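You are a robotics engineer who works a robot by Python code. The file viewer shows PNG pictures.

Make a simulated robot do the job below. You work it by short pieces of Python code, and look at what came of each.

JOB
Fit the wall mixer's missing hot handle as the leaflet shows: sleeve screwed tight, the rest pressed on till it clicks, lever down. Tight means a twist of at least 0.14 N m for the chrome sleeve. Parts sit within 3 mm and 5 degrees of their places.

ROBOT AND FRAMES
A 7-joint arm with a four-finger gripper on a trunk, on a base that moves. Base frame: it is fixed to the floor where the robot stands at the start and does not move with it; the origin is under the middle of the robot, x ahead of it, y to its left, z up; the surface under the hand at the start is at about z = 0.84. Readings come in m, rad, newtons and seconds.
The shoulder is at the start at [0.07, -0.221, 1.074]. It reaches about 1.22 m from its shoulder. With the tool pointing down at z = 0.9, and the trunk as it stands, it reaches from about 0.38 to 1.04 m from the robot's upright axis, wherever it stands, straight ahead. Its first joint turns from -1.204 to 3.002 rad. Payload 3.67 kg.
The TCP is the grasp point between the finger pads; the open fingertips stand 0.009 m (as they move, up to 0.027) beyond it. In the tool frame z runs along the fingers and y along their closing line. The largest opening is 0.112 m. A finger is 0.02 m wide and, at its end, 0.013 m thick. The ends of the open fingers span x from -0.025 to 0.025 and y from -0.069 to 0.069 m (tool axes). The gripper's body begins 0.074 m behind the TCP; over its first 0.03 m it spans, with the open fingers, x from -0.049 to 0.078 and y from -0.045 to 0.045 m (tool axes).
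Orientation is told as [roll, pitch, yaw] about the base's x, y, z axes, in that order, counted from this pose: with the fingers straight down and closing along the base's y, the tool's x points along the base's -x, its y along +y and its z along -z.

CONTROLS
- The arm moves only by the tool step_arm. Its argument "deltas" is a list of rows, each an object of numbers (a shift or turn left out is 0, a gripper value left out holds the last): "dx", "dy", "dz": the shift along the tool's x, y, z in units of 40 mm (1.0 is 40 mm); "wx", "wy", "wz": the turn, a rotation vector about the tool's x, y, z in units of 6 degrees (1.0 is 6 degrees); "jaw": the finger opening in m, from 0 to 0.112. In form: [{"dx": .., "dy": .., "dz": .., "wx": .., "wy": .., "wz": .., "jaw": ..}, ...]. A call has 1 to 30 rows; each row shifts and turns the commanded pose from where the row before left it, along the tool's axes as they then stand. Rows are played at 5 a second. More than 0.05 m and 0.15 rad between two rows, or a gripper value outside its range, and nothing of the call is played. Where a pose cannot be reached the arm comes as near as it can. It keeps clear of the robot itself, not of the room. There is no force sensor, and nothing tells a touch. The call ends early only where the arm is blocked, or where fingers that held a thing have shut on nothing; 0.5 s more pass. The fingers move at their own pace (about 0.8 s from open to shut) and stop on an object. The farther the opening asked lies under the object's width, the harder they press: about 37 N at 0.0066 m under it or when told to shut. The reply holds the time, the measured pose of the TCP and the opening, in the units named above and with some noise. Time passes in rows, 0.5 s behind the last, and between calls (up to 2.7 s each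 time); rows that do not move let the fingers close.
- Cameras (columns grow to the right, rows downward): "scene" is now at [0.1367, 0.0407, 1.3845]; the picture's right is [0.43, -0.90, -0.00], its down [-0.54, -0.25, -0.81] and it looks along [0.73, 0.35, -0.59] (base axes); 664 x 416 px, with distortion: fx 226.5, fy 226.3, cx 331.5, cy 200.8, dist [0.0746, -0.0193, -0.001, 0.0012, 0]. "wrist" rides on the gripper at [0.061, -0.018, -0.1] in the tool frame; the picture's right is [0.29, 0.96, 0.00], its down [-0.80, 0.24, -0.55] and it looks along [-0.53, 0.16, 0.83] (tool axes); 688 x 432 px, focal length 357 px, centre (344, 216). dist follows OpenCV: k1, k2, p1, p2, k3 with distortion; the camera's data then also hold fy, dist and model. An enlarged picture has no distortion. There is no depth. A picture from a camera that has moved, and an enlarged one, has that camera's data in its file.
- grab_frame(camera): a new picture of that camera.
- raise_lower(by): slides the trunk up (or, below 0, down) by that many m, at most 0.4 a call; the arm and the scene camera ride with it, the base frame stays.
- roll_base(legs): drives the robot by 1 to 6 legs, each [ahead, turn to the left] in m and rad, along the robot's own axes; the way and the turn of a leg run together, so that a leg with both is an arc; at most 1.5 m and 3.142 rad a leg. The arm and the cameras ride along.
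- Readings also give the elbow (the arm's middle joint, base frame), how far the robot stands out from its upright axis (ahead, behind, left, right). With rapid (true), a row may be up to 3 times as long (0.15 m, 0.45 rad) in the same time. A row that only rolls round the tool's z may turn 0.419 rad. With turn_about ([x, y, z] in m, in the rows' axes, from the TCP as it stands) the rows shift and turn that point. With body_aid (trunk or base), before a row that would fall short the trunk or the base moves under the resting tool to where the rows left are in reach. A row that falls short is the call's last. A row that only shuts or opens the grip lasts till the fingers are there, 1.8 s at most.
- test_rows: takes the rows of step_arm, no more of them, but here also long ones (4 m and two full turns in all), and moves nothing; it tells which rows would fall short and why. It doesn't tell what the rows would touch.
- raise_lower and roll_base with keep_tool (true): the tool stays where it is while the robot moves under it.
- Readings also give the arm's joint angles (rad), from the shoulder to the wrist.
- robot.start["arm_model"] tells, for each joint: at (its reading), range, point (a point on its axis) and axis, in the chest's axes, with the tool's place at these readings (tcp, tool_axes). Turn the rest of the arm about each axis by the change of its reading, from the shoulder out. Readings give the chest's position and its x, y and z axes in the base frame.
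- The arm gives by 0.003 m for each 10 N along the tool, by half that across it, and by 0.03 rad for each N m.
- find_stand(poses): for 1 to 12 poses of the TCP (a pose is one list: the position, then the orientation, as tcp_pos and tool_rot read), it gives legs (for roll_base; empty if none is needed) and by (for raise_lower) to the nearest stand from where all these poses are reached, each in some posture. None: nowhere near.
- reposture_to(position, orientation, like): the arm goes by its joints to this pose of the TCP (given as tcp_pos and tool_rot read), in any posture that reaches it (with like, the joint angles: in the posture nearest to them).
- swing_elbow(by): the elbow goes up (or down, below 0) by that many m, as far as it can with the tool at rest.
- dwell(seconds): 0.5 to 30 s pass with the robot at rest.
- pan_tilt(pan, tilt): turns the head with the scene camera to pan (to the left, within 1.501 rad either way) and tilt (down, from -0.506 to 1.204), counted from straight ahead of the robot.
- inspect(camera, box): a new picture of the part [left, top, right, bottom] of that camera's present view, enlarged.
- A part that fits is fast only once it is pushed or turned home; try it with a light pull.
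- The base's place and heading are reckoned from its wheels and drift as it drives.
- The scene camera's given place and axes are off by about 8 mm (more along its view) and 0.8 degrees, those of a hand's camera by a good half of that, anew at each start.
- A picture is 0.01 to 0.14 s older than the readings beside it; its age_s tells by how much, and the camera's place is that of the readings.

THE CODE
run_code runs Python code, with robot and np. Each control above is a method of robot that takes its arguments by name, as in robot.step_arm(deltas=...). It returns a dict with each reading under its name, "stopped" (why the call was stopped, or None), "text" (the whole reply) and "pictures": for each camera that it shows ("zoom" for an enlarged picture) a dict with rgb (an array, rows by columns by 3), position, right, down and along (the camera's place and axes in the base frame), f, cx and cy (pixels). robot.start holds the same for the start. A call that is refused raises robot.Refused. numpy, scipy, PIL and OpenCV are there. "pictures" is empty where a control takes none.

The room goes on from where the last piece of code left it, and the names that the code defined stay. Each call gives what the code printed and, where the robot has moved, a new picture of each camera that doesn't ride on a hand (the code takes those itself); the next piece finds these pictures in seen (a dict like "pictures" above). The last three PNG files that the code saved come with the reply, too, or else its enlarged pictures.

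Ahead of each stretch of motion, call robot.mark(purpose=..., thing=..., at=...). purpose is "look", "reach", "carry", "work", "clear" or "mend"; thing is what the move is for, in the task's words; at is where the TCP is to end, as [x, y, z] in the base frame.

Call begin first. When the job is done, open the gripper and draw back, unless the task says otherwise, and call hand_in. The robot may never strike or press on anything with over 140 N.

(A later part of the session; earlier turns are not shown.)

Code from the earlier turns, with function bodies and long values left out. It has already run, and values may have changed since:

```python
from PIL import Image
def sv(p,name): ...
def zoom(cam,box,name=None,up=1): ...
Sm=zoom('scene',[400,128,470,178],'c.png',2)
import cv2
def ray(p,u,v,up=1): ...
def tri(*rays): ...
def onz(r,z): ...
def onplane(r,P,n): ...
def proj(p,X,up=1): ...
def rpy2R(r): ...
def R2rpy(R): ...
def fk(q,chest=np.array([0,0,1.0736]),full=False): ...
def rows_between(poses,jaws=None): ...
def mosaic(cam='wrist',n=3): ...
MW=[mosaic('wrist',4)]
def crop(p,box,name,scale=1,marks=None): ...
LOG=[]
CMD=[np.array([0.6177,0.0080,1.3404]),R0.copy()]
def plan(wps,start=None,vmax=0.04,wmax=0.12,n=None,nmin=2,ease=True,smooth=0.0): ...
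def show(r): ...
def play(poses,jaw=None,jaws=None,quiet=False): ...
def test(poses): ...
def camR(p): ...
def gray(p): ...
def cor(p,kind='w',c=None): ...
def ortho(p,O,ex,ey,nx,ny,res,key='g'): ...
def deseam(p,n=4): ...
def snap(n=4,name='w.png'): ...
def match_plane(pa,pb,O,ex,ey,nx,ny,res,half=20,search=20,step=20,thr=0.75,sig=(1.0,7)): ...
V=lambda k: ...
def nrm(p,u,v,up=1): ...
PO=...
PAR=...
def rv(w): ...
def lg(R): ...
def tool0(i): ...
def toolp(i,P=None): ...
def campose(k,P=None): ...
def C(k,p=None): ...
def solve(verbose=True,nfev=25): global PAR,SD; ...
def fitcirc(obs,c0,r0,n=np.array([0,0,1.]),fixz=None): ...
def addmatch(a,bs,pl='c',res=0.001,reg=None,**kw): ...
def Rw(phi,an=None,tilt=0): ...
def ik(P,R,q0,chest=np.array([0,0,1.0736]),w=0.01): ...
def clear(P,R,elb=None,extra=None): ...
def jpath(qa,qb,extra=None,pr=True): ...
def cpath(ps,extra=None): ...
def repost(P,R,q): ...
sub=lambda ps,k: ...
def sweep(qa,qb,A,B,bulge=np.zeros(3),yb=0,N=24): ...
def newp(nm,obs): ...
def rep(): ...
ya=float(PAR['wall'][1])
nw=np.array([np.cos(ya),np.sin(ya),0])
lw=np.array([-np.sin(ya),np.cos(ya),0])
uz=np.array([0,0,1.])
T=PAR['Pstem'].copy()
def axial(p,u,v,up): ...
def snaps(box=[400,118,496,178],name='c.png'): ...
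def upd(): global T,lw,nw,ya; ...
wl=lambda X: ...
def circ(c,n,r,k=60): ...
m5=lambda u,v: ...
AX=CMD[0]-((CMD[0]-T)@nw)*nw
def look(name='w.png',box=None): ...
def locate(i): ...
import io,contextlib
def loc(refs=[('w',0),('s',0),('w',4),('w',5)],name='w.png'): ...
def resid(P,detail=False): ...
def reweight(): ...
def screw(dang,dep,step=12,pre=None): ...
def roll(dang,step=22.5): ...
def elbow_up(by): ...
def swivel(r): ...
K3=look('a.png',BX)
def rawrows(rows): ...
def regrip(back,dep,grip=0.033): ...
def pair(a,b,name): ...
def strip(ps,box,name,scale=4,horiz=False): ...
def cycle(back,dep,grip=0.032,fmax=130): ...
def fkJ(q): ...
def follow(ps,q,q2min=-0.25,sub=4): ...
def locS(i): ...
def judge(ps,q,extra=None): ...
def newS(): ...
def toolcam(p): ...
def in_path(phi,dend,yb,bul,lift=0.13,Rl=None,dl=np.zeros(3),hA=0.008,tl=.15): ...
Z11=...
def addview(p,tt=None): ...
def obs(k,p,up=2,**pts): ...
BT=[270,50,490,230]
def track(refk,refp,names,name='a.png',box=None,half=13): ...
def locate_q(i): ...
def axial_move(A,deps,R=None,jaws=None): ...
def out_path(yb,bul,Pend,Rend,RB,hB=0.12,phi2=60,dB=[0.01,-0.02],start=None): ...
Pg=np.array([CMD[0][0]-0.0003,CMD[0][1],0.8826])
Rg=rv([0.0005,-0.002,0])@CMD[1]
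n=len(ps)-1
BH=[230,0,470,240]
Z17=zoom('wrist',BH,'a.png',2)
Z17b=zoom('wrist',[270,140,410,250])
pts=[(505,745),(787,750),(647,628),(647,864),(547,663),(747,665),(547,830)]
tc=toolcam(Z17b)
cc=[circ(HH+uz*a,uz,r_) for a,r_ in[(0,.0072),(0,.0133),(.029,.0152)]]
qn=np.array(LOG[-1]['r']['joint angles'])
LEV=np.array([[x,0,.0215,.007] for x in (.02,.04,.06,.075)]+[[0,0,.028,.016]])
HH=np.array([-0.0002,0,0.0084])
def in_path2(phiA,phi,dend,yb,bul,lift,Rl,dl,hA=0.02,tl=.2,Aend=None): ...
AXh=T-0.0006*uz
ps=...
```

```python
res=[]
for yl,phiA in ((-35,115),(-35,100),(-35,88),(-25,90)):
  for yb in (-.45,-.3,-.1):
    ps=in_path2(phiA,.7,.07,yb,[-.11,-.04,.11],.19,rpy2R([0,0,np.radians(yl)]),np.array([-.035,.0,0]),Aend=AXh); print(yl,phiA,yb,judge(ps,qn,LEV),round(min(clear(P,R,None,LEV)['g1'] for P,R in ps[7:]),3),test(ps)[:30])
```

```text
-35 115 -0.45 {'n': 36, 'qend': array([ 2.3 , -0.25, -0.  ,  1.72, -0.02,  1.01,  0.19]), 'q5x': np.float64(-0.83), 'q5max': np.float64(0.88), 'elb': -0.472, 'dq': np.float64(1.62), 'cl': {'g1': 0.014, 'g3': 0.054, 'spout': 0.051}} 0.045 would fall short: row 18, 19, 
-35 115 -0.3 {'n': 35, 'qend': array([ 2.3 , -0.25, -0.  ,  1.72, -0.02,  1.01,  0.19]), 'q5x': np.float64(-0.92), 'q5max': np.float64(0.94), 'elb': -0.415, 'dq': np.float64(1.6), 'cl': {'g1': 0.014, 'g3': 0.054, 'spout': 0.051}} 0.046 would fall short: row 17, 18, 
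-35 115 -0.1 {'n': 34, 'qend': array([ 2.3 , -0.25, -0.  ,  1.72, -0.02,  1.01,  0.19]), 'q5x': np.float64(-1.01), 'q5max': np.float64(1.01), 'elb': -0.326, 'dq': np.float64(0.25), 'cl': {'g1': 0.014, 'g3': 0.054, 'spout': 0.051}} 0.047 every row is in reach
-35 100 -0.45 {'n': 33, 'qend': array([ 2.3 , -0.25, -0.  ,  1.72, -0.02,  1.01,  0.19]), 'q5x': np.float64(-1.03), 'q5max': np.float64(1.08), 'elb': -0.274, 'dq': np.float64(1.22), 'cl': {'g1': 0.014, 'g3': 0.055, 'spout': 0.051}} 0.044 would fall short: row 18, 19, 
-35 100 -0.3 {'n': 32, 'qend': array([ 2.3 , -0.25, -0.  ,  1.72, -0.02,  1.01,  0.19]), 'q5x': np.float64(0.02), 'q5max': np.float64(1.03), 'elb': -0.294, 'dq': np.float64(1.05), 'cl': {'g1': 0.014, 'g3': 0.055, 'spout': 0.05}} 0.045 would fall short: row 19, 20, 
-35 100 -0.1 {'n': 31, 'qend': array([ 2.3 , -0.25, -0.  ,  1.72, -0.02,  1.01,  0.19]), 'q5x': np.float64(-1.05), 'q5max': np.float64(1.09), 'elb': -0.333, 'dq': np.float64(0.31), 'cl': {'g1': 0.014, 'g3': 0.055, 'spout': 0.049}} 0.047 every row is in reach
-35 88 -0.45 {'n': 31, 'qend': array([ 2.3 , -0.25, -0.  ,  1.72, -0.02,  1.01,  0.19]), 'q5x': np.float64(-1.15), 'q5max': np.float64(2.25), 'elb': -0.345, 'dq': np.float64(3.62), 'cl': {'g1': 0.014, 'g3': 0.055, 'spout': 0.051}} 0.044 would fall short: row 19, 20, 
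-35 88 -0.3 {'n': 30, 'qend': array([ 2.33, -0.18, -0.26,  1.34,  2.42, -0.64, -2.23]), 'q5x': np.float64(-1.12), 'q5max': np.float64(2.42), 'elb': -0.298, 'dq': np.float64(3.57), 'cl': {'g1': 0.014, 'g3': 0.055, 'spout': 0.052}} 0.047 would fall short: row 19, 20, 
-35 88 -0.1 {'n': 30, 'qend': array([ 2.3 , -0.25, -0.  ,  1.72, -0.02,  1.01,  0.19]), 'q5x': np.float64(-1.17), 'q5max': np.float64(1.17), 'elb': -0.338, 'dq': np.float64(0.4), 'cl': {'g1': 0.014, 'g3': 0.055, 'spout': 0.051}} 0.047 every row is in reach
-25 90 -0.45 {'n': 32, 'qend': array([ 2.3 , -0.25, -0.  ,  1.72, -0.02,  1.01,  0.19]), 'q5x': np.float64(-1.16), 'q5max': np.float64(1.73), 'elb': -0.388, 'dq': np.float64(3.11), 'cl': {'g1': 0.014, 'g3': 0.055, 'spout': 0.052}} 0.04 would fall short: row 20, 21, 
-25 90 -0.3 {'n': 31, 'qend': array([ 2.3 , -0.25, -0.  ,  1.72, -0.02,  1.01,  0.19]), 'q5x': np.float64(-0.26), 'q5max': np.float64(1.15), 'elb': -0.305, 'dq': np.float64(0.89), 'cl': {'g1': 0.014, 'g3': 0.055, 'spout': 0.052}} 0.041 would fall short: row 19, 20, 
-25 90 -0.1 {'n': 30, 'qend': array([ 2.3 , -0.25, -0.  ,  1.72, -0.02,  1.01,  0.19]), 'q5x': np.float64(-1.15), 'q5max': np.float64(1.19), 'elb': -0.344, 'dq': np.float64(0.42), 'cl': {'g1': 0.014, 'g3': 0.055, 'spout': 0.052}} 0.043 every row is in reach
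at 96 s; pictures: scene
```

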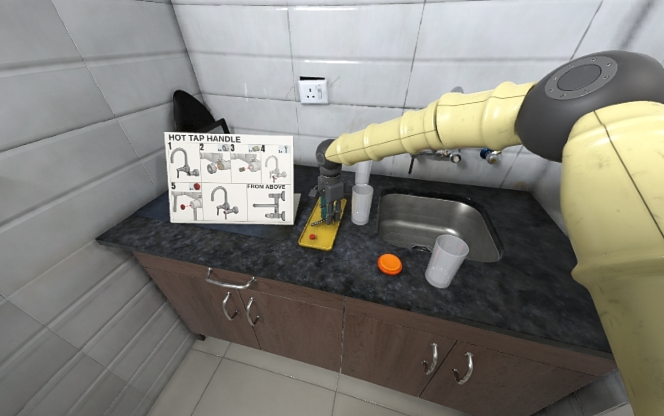

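```python
ok=[]
for yb in (-.1,0,.1,.2):
    ps=in_path2(98,.7,.07,yb,[-.11,-.04,.11],.19,CMD[1],np.array([-.035,.0,0]),Aend=AXh); j=judge(ps,qn,LEV)
    t1=test(sub(ps,29)+[(ps[-1][0],Rw(0,an=ya+.5)),(ps[-1][0],Rw(0,an=ya-.5))]); print(yb,j,t1[:40]); ok.append(t1.startswith('every') and j['qend'][5]>0)
if all(ok[:3]):
    ps=in_path2(98,.7,.07,0,[-.11,-.04,.11],.19,CMD[1],np.array([-.035,.0,0]),Aend=AXh)
    if len(ps)==32: ps=ps[:-2]+ps[-1:]
    robot.mark(purpose='carry',thing='lever handle',at=(T-0.029*nw).tolist())
    r=play(ps); m=snap(); kh=('w',len(MW)-1); ks=newS(); S18=zoom('scene',[420,135,500,195],'b.png',2)
    with contextlib.redirect_stdout(io.StringIO()): addmatch(kh,[('w',0),('s',0),('w',4),('w',9)],pl='w',search=6,step=10,half=16,thr=.75,reg=(-0.6,0.84,0.1,1.3))
    PAR['T%d'%kh[1]]=np.zeros(6); reweight(); t,R=locate(kh[1]); Z18=zoom('wrist',BT,'a.png',2)
```

```text
-0.1 {'n': 31, 'qend': array([ 2.3 , -0.25, -0.  ,  1.72, -0.02,  1.01,  0.19]), 'q5x': np.float64(-1.07), 'q5max': np.float64(1.1), 'elb': -0.333, 'dq': np.float64(0.32), 'cl': {'g1': 0.014, 'g3': 0.055, 'spout': 0.049}} every row is in reach
0 {'n': 31, 'qend': array([ 2.3 , -0.25, -0.  ,  1.72, -0.02,  1.01,  0.19]), 'q5x': np.float64(-1.09), 'q5max': np.float64(1.13), 'elb': -0.356, 'dq': np.float64(0.32), 'cl': {'g1': 0.014, 'g3': 0.055, 'spout': 0.05}} every row is in reach
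0.1 {'n': 31, 'qend': array([ 2.3 , -0.25, -0.  ,  1.72, -0.02,  1.01,  0.19]), 'q5x': np.float64(-1.13), 'q5max': np.float64(1.14), 'elb': -0.388, 'dq': np.float64(0.32), 'cl': {'g1': 0.014, 'g3': 0.055, 'spout': 0.051}} every row is in reach
0.2 {'n': 30, 'qend': array([ 2.3 , -0.25, -0.  ,  1.72, -0.02,  1.01,  0.19]), 'q5x': np.float64(-1.17), 'q5max': np.float64(1.17), 'elb': -0.419, 'dq': np.float64(0.35), 'cl': {'g1': 0.014, 'g3': 0.055, 'spout': 0.049}} every row is in reach
t 102.5 stopped None tcp [ 0.9824 -0.0584  1.0011] rot [1.852, -1.555, -1.647] jaw 0.0283 
 q [2.295, -0.175, 0.066, 1.721, -0.035, 1.014, 0.096] elbow [0.478, -0.1283, 1.3854] chest [-0.0005, -0.0002, 1.0744] base [0.0016, -0.0011, 0.001] 
 meas-cmd(tool,mm) [-0.4258  0.9204  1.9719] mrad [-1.9028 -4.3579  2.9627]
view 17 [ 0.8894 -0.0959  0.9398]
view 17 tcp [-68.08   0.55  -0.61] cmd [-70.    0.   -0.6] axis mrad (l,z) 2.2 3.8
at 102 s; pictures: scene, w.png, b.png, a.png
```

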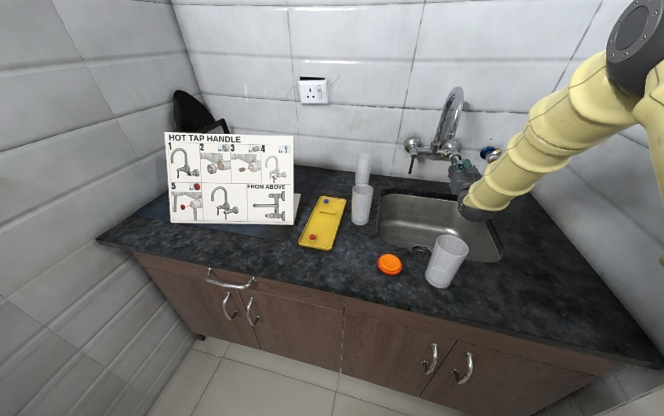

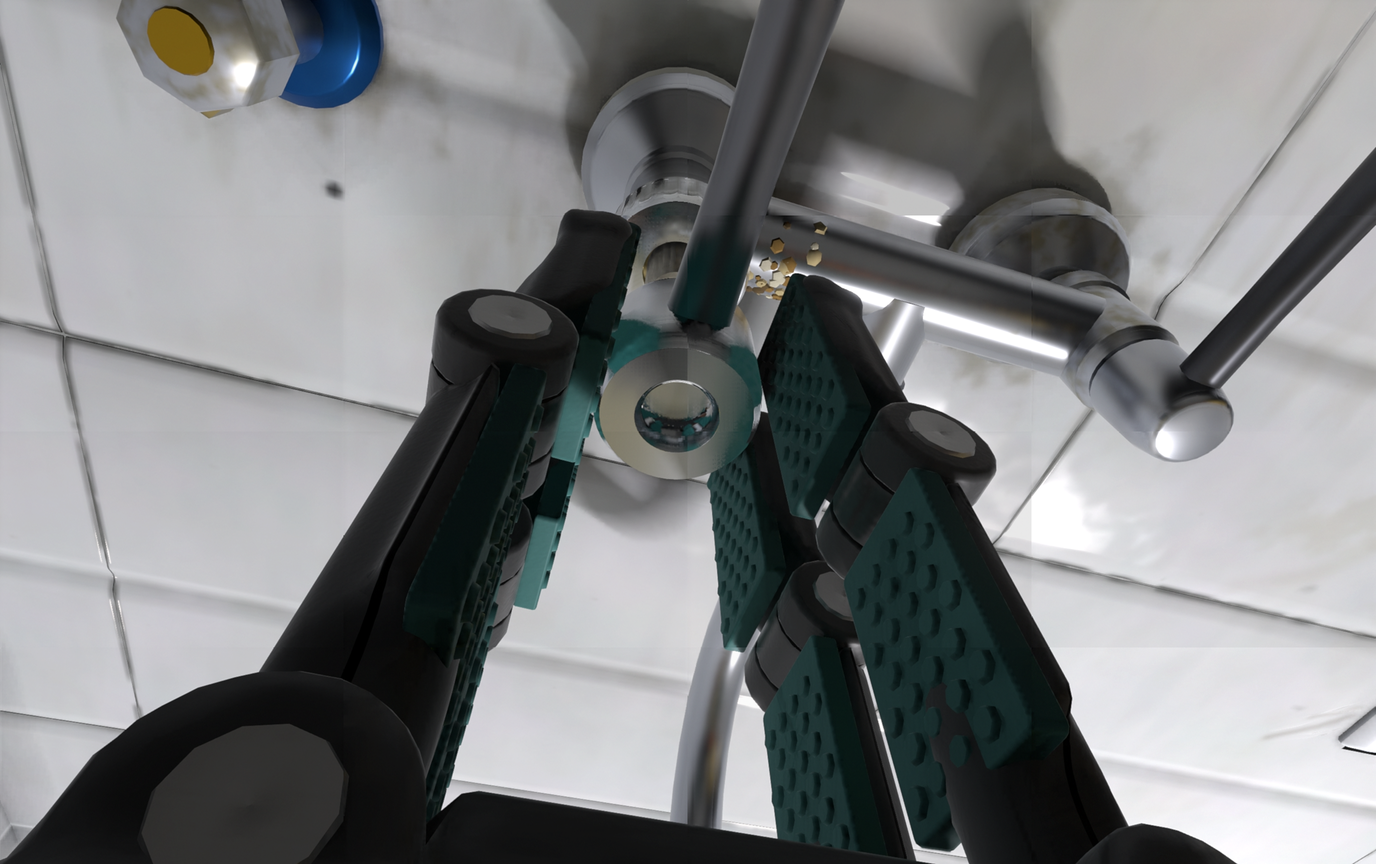

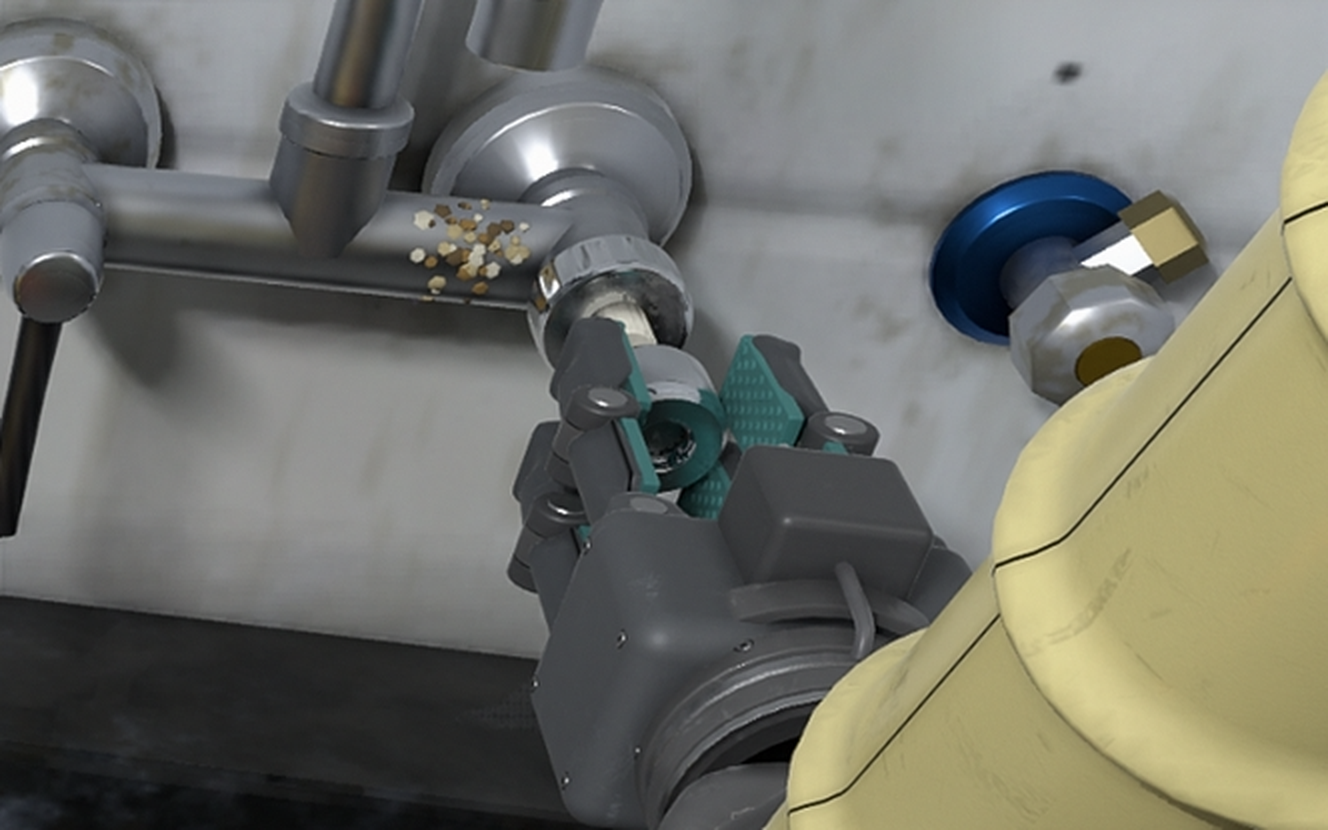

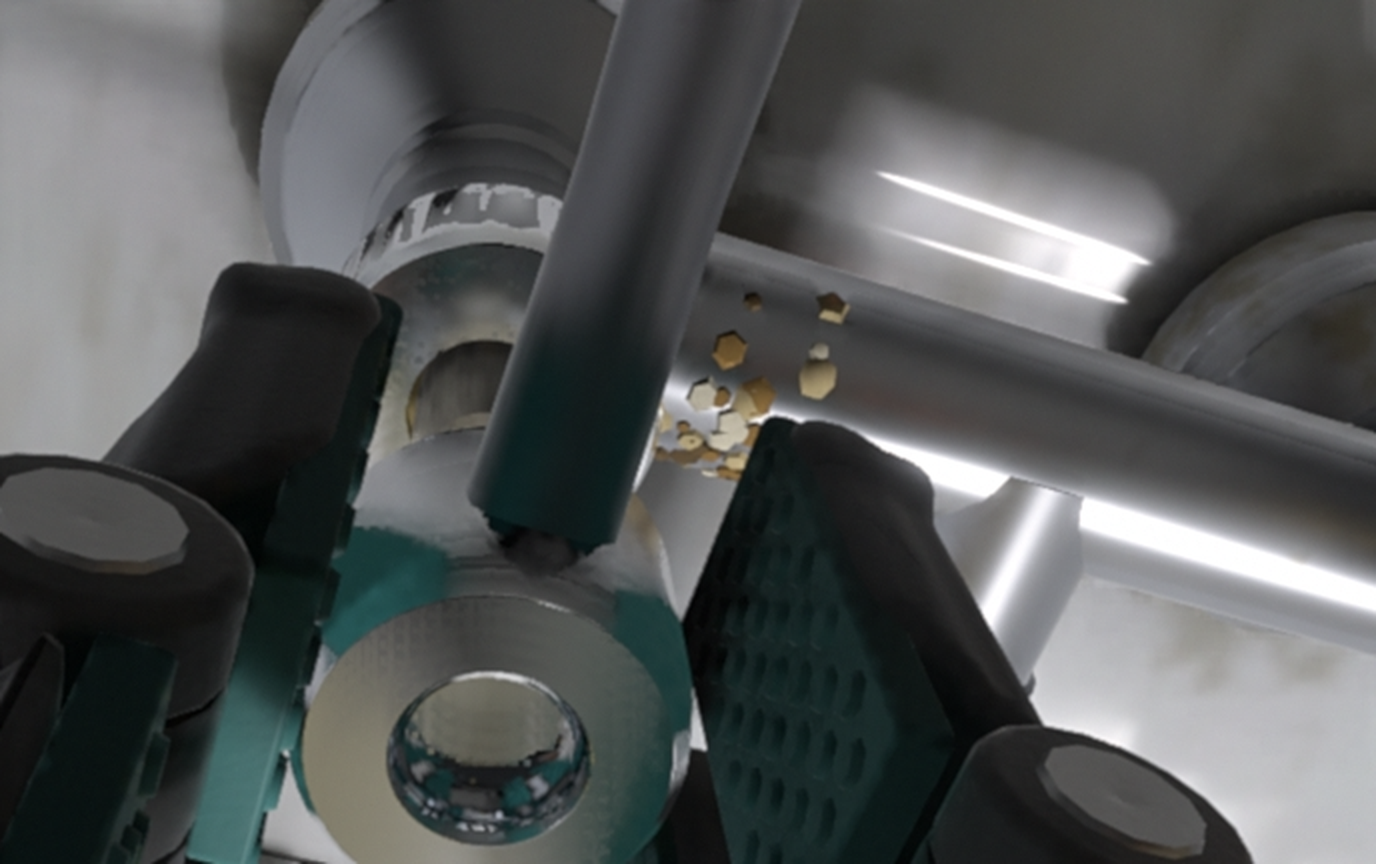

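```python
obs(kh,Z18,spC=(730,350),spB=(703,395),spG=(752,301),spH=(818,378),spI=(819,352)); obs(kh,MW[kh[1]],.5,valve=(178,41))
obs(('w',9),Z11,spH=(773,95),spI=(752,74)); obs(('w',10),K3,spH=(1114,230),spI=(1094,198)); obs(('s',0),Sm,spH=(788,456))
for nm in('spH','spI'): newp(nm,PO[nm])
t,R=locate(kh[1]); d=resid(PAR,True); print({nm:np.round(d['P'+nm][-2:],1) for nm in('spB','spC','spG','valve')},np.round(d['T%d'%kh[1]],1))
print('mouth',wl(t+R@(HH+[0,0,.0295])))
c=C(kh,Z18); cs=C(ks,S18); h=t+R@HH
cc=[circ(T+.0092*nw,nw,.0085),circ(T+.0092*nw,nw,.0178),circ(T-.0065*nw,nw,.0064),circ(h,R[:,2],.0135),circ(h,R[:,2],.0073),circ(h+.028*R[:,2],R[:,2],.015)]
crop(c,(130,90,370,432),'a.png',3,[proj(c,x) for x in cc]); crop(cs,(255,110,385,260),'b.png',7,[proj(cs,x) for x in cc]);
Z18b=zoom('wrist',BH); Image.fromarray(cv2.resize((Z17['rgb']//2+Z18b['rgb']//2),None,fx=2,fy=2)).save('c.png')
```

```text
spH (array([1.0797, 0.0024, 0.9966]), [0.0002, 0.0001, 0.0001, 0.0])
spI (array([1.0813, 0.002 , 0.9939]), [0.0001, 0.0, 0.0001])
view 17 tcp [-68.2    0.61  -0.48] cmd [-70.    0.   -0.6] axis mrad (l,z) 2.1 3.8
{'spB': array([ 0.1, -0.6]), 'spC': array([-0.2,  0.1]), 'spG': array([0.6, 0.2]), 'valve': array([-0.4,  0.8])} [-0.2 -0.5 -0.5 -0.2  0.5 -1.6 -0.7 -0.2 -0.3  0.1 -0.4  0.1]
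mouth [-30.3    0.69  -0.14]
at 102 s; pictures: a.png, b.png, c.png
```

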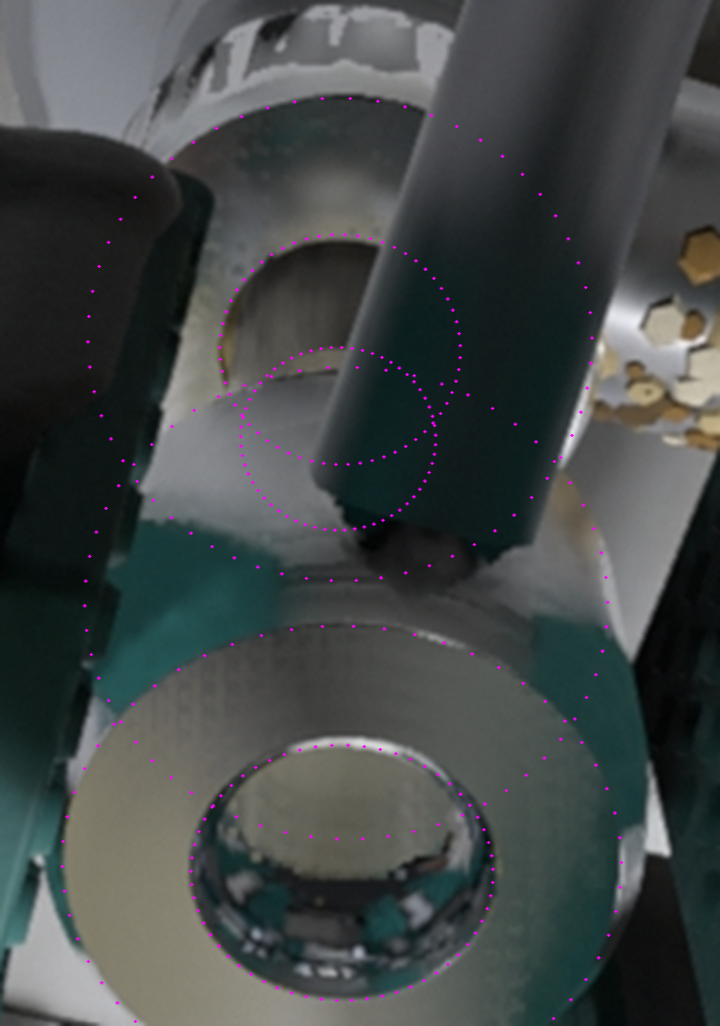

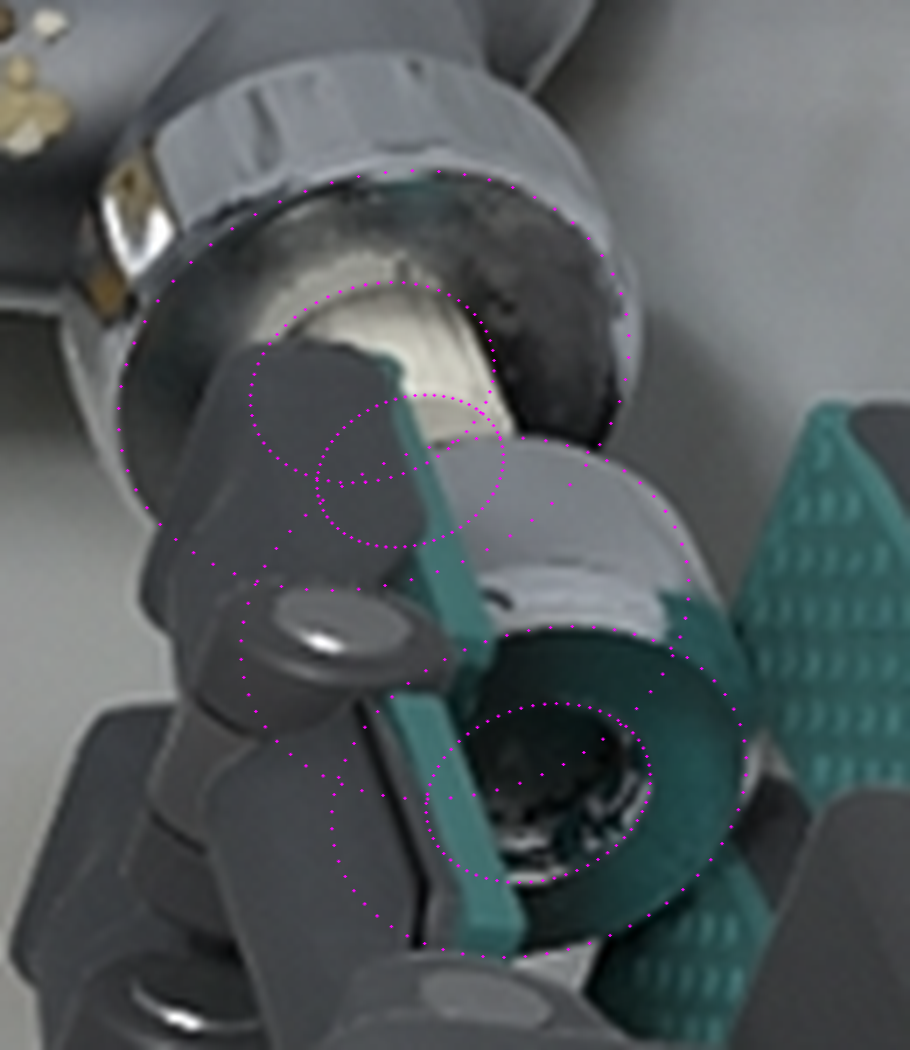

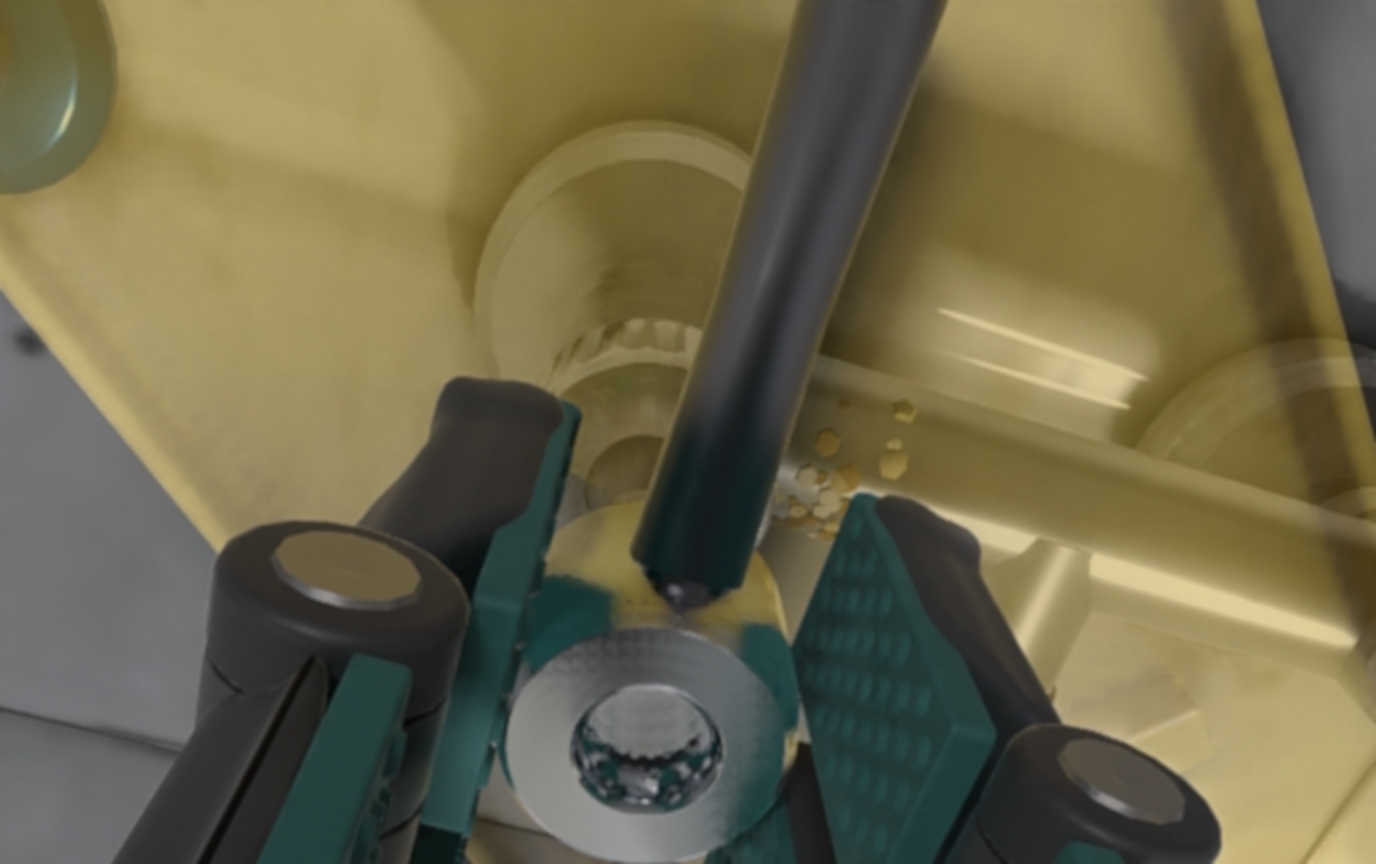

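```python
AXh=T-0.0006*uz-0.0004*lw; SPh=['spB','spC','spG','spH','spI']
ps=plan([(AXh-0.0487*nw,CMD[1])],vmax=.009)
r=play(ps); kk,Z19,t,R=track(kh,Z18,SPh,half=11); print('mouth',wl(t+R@(HH+[0,0,.0295])),'lever deg',np.degrees(R[:,0]@lw)-0.7)
```

```text
t 103.8 stopped None tcp [ 1.0027 -0.0556  1.0013] rot [1.789, -1.555, -1.585] jaw 0.0283 
 q [2.269, -0.175, 0.065, 1.66, -0.035, 0.979, 0.096] elbow [0.4895, -0.1277, 1.3764] chest [-0.0004, -0.0005, 1.0743] base [0.0016, -0.0011, 0.001] 
 meas-cmd(tool,mm) [-0.6374 -0.0297  1.1194] mrad [-0.897  -3.4073  3.206 ]
tracked ['spG']
view 18 tcp [-47.27  -0.03  -0.79] cmd [-48.7  -0.4  -0.6] axis mrad (l,z) 1.0 2.3
mouth [-9.37  0.01 -0.51] lever deg 0.14946622619696226
at 104 s; pictures: scene, a.png
```

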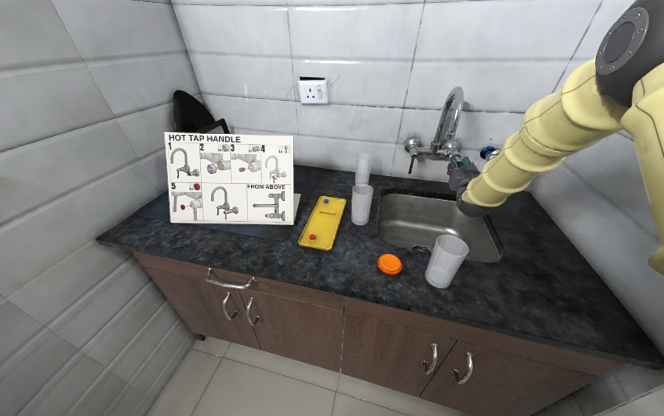

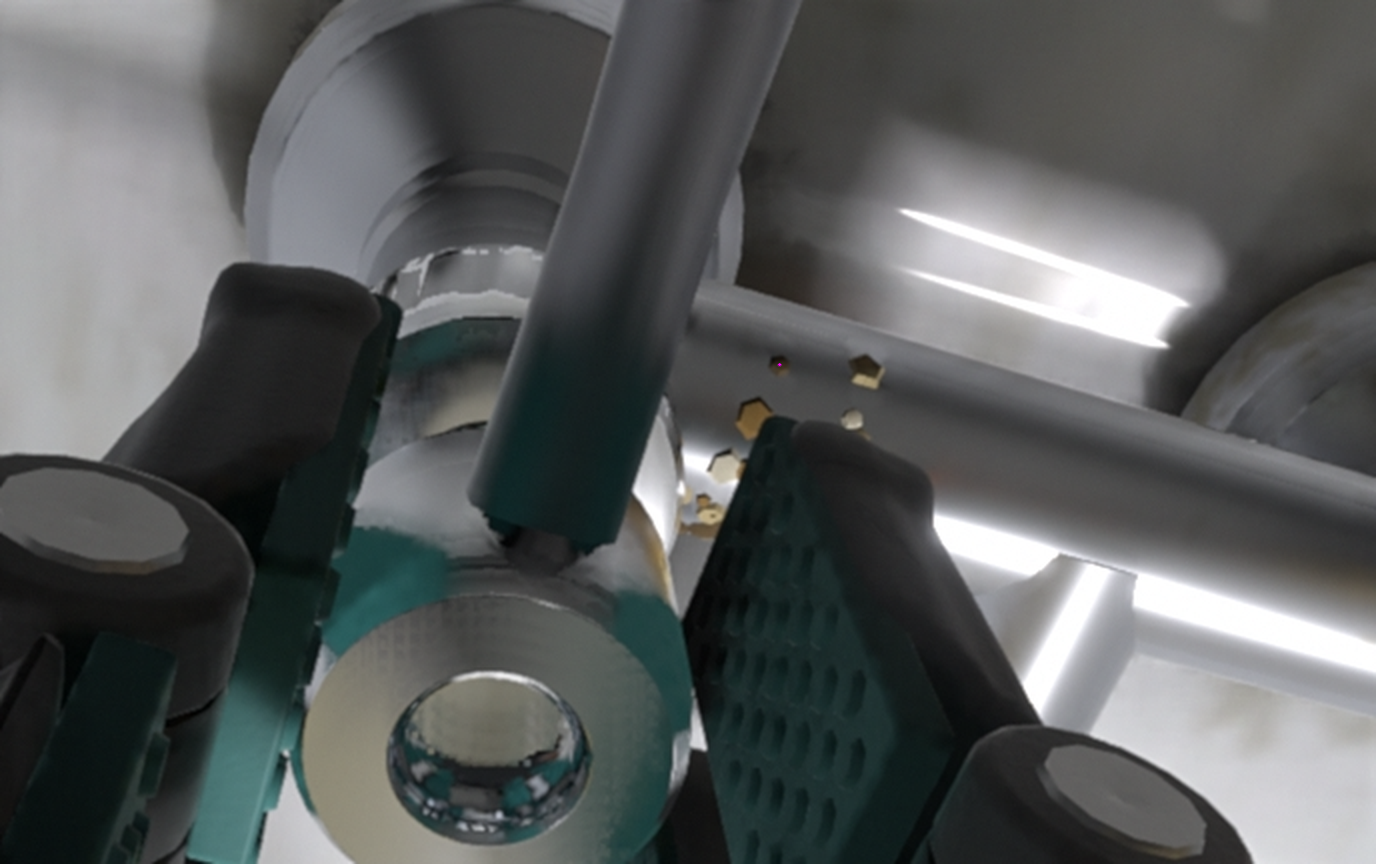

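```python
obs(kh,Z18,spJ=(833,308)); obs(kk,Z19,spJ=(867,371.5)); obs(('w',9),Z11,spJ=(731,28)); obs(('w',10),K3,spJ=(1079,132)); newp('spJ',PO['spJ']); SPh=['spG','spJ']
AXh=AXh+0.0004*uz
robot.mark(purpose='work',thing='lever handle',at=(AXh-0.030*nw).tolist())
r=axial_move(AXh,[-47.3,-45.3,-43,-40,-37,-34,-32]); kk,Z20,t,R=track(kh,Z18,SPh,half=10); print('mouth',wl(t+R@(HH+[0,0,.0295])),'lever deg',np.degrees(R[:,0]@lw)-0.7,wl(np.array(r['tcp_pos'])))
S20=zoom('scene',[425,140,485,180],'b.png',2)
```

```text
spJ (array([1.0847, 0.0032, 0.9893]), [0.0001, 0.0001, 0.0001, 0.0001])
t 105.5 stopped None tcp [ 1.0183 -0.0512  1.001 ] rot [1.673, -1.555, -1.467] jaw 0.0283 
 q [2.251, -0.175, 0.063, 1.614, -0.037, 0.948, 0.096] elbow [0.4931, -0.1305, 1.3683] chest [-0.0007, -0.0005, 1.0743] base [0.0016, -0.0011, 0.001] 
 meas-cmd(tool,mm) [0.0767 1.1242 0.5863] mrad [-2.8858 -1.5714  3.4989]
tracked ['spJ']
view 19 tcp [-30.98   0.04   0.28] cmd [-32.   -0.4  -0.2] axis mrad (l,z) 1.0 1.4
mouth [6.92 0.08 0.53] lever deg 0.10644040213844652 [-31.41   0.73  -0.26]
at 106 s; pictures: scene, a.png, b.png
```

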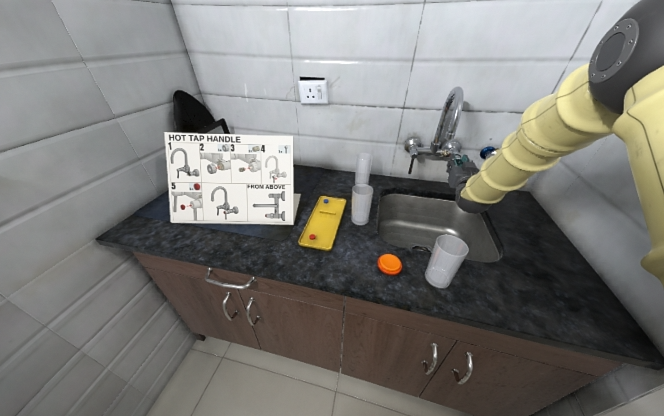

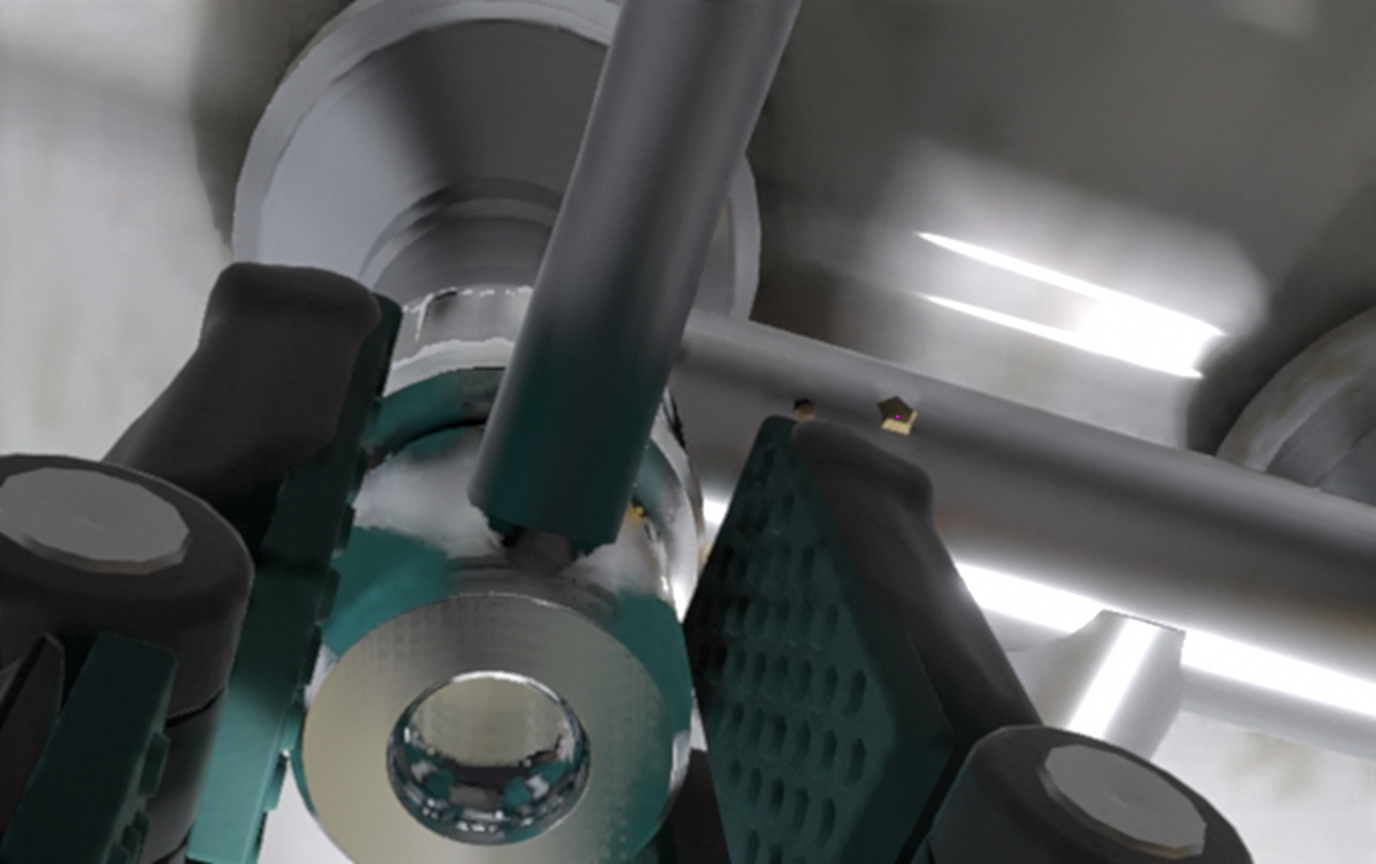

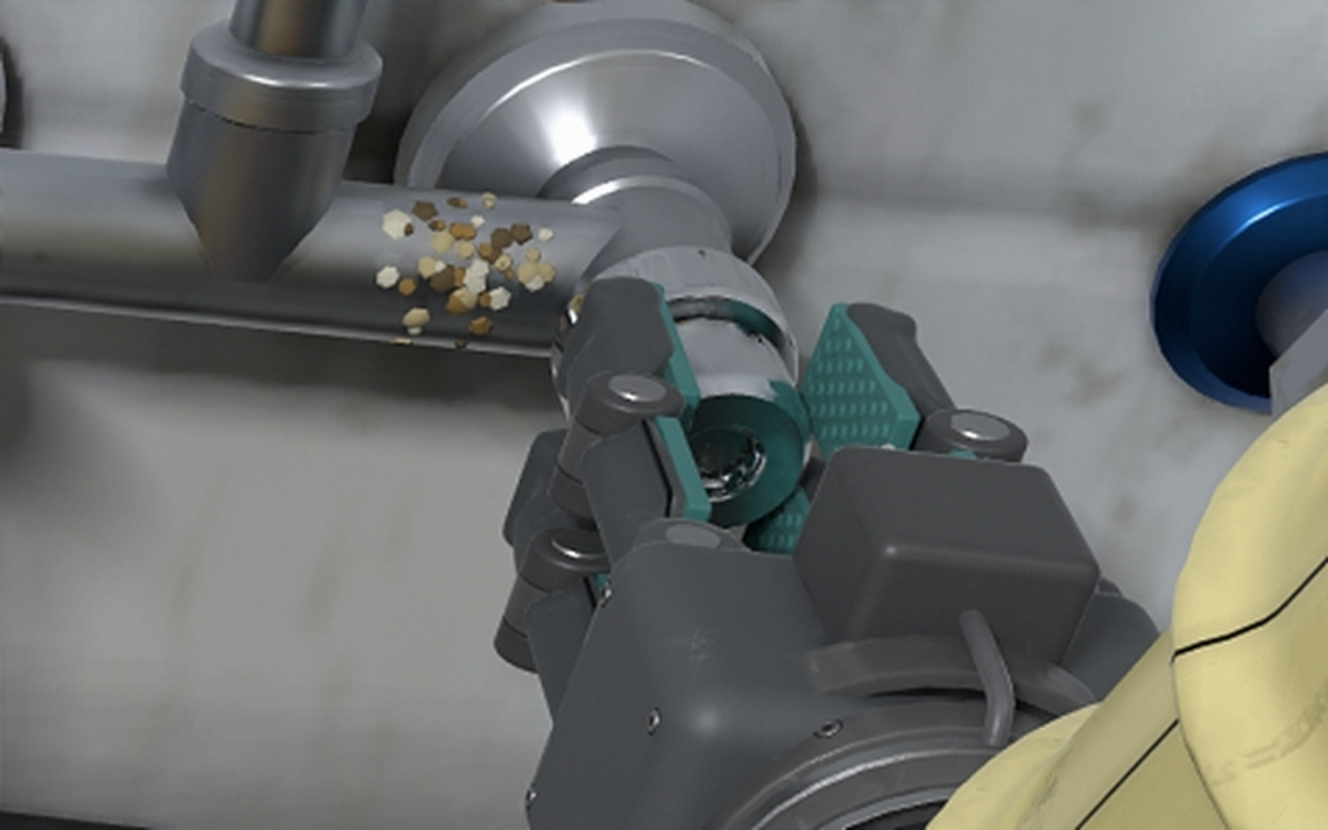

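```python
r=axial_move(AXh,[-29.5,-27,-25,-23]); kk,Z21,t,R=track(kh,Z18,SPh,half=10); print('mouth',wl(t+R@(HH+[0,0,.0295])),'lever deg',np.degrees(R[:,0]@lw)-0.7,wl(np.array(r['tcp_pos'])))
strip([Z20,Z21],(170,120,480,432),'b.png',3,True)
```

```text
t 106.5 stopped None tcp [ 1.0186 -0.0506  1.0007] rot [1.445, -1.556, -1.238] jaw 0.0283 
 q [2.248, -0.175, 0.063, 1.606, -0.038, 0.939, 0.096] elbow [0.4903, -0.1315, 1.3639] chest [-0.0005, -0.0005, 1.0749] base [0.0015, -0.0011, 0.001] 
 meas-cmd(tool,mm) [ 0.3831  1.6476 -7.9989] mrad [-3.8645  1.9085  2.4585]
tracked ['spJ']
view 20 tcp [-30.08   0.01  -0.05] cmd [-23.   -0.4  -0.2] axis mrad (l,z) 2.7 -2.8
mouth [7.82 0.11 0.05] lever deg 0.14221679882941896 [-31.     1.25  -0.56]
at 107 s; pictures: scene, a.png, b.png
```

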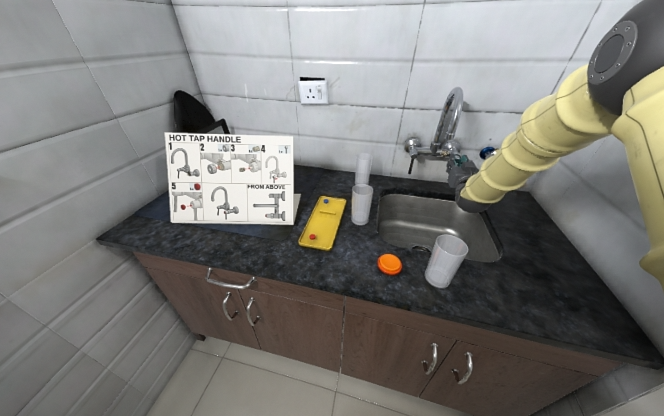

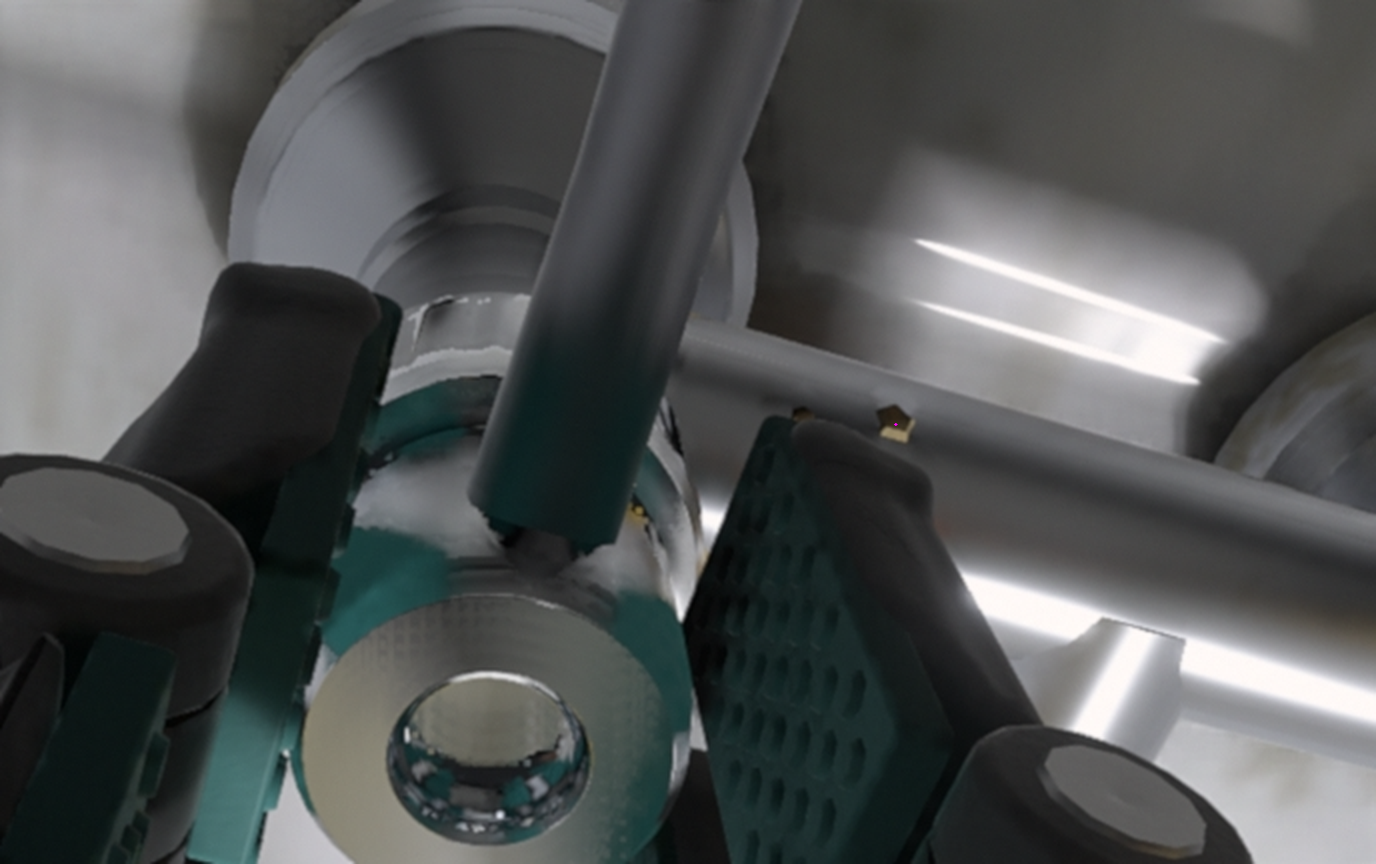

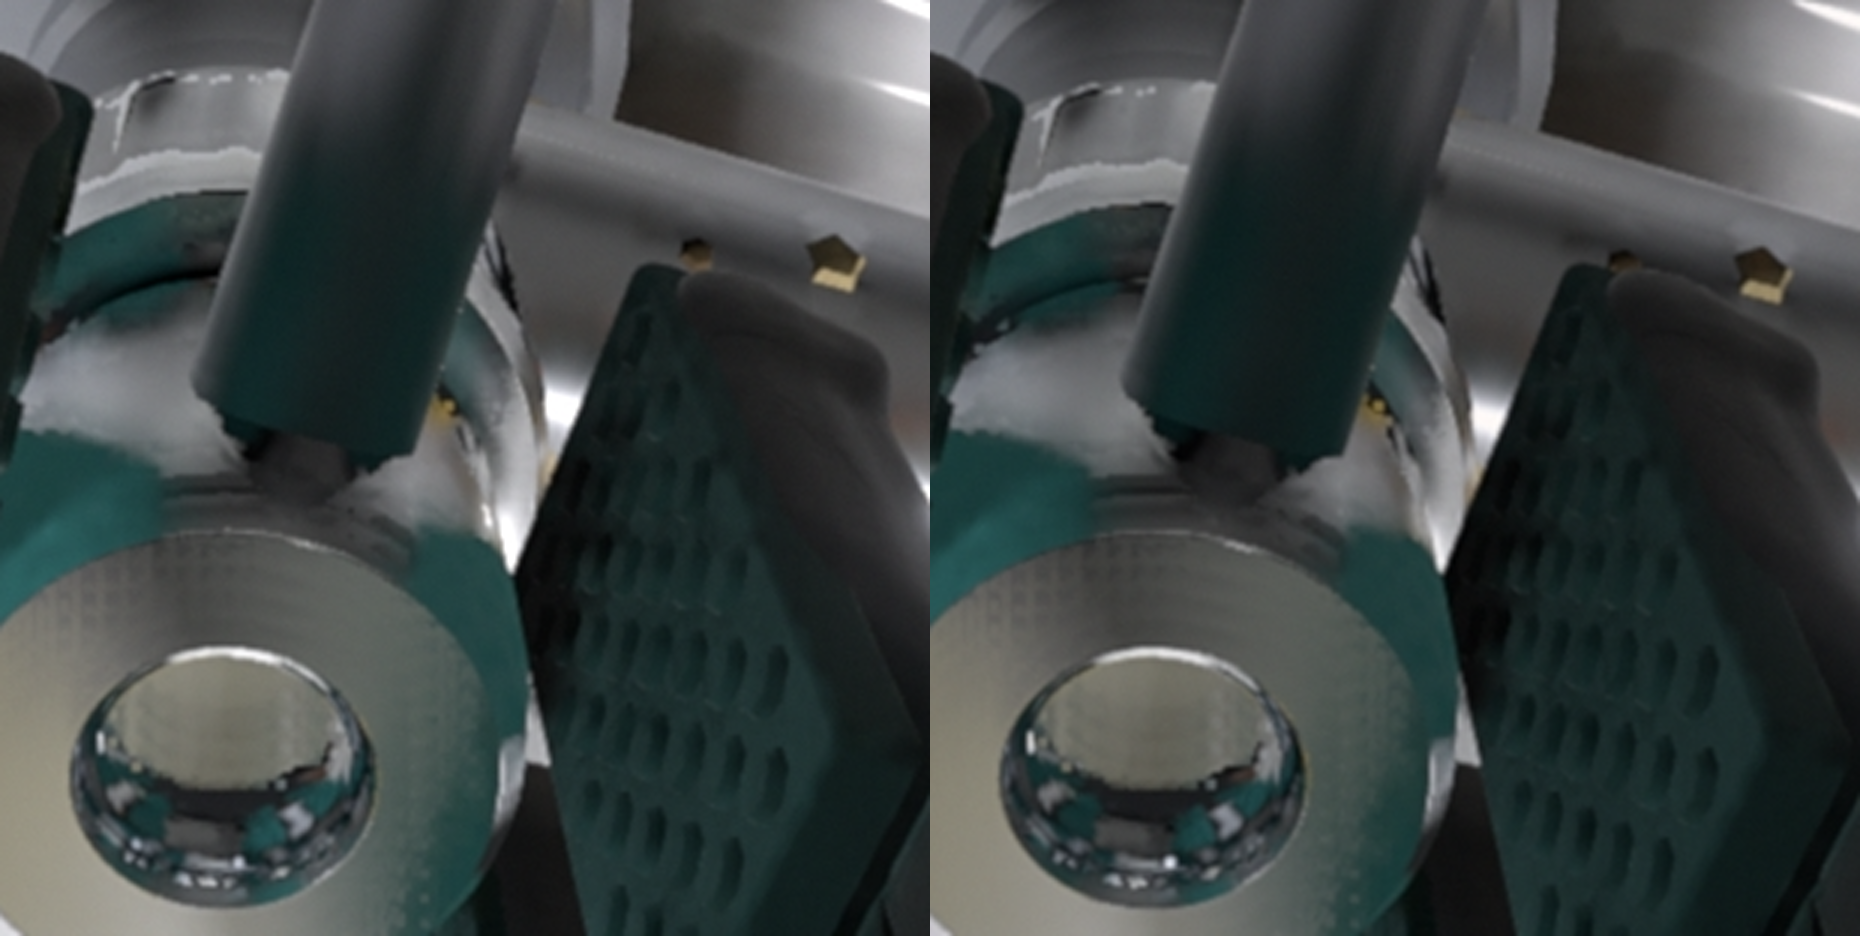

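```python
r=axial_move(AXh,[-29,-33.5]); kk,Z22,t,R=track(kh,Z18,SPh,half=10); print('mouth',wl(t+R@(HH+[0,0,.0295])),'lever deg',np.degrees(R[:,0]@lw)-0.7,wl(np.array(r['tcp_pos'])))
ks=newS(); St5=zoom('scene',[294,222,338,252],'b.png',2); L5=zoom('scene',[172,181,212,215],'c.png',2)
```

```text
t 107.3 stopped None tcp [ 1.0184 -0.0506  1.0007] rot [1.521, -1.556, -1.316] jaw 0.0283 
 q [2.251, -0.175, 0.063, 1.614, -0.035, 0.944, 0.094] elbow [0.4945, -0.1286, 1.3702] chest [0.0001, -0.0005, 1.0736] base [0.0018, -0.0011, 0.001] 
 meas-cmd(tool,mm) [0.3836 1.688  2.3052] mrad [-1.8715  0.7618  2.56  ]
tracked ['spJ']
view 21 tcp [-30.24   0.08  -0.09] cmd [-33.5  -0.4  -0.2] axis mrad (l,z) 0.8 -1.7
mouth [7.66 0.11 0.05] lever deg 0.13049107023720896 [-31.19   1.29  -0.56]
at 107 s; pictures: scene, a.png, b.png, c.png
```

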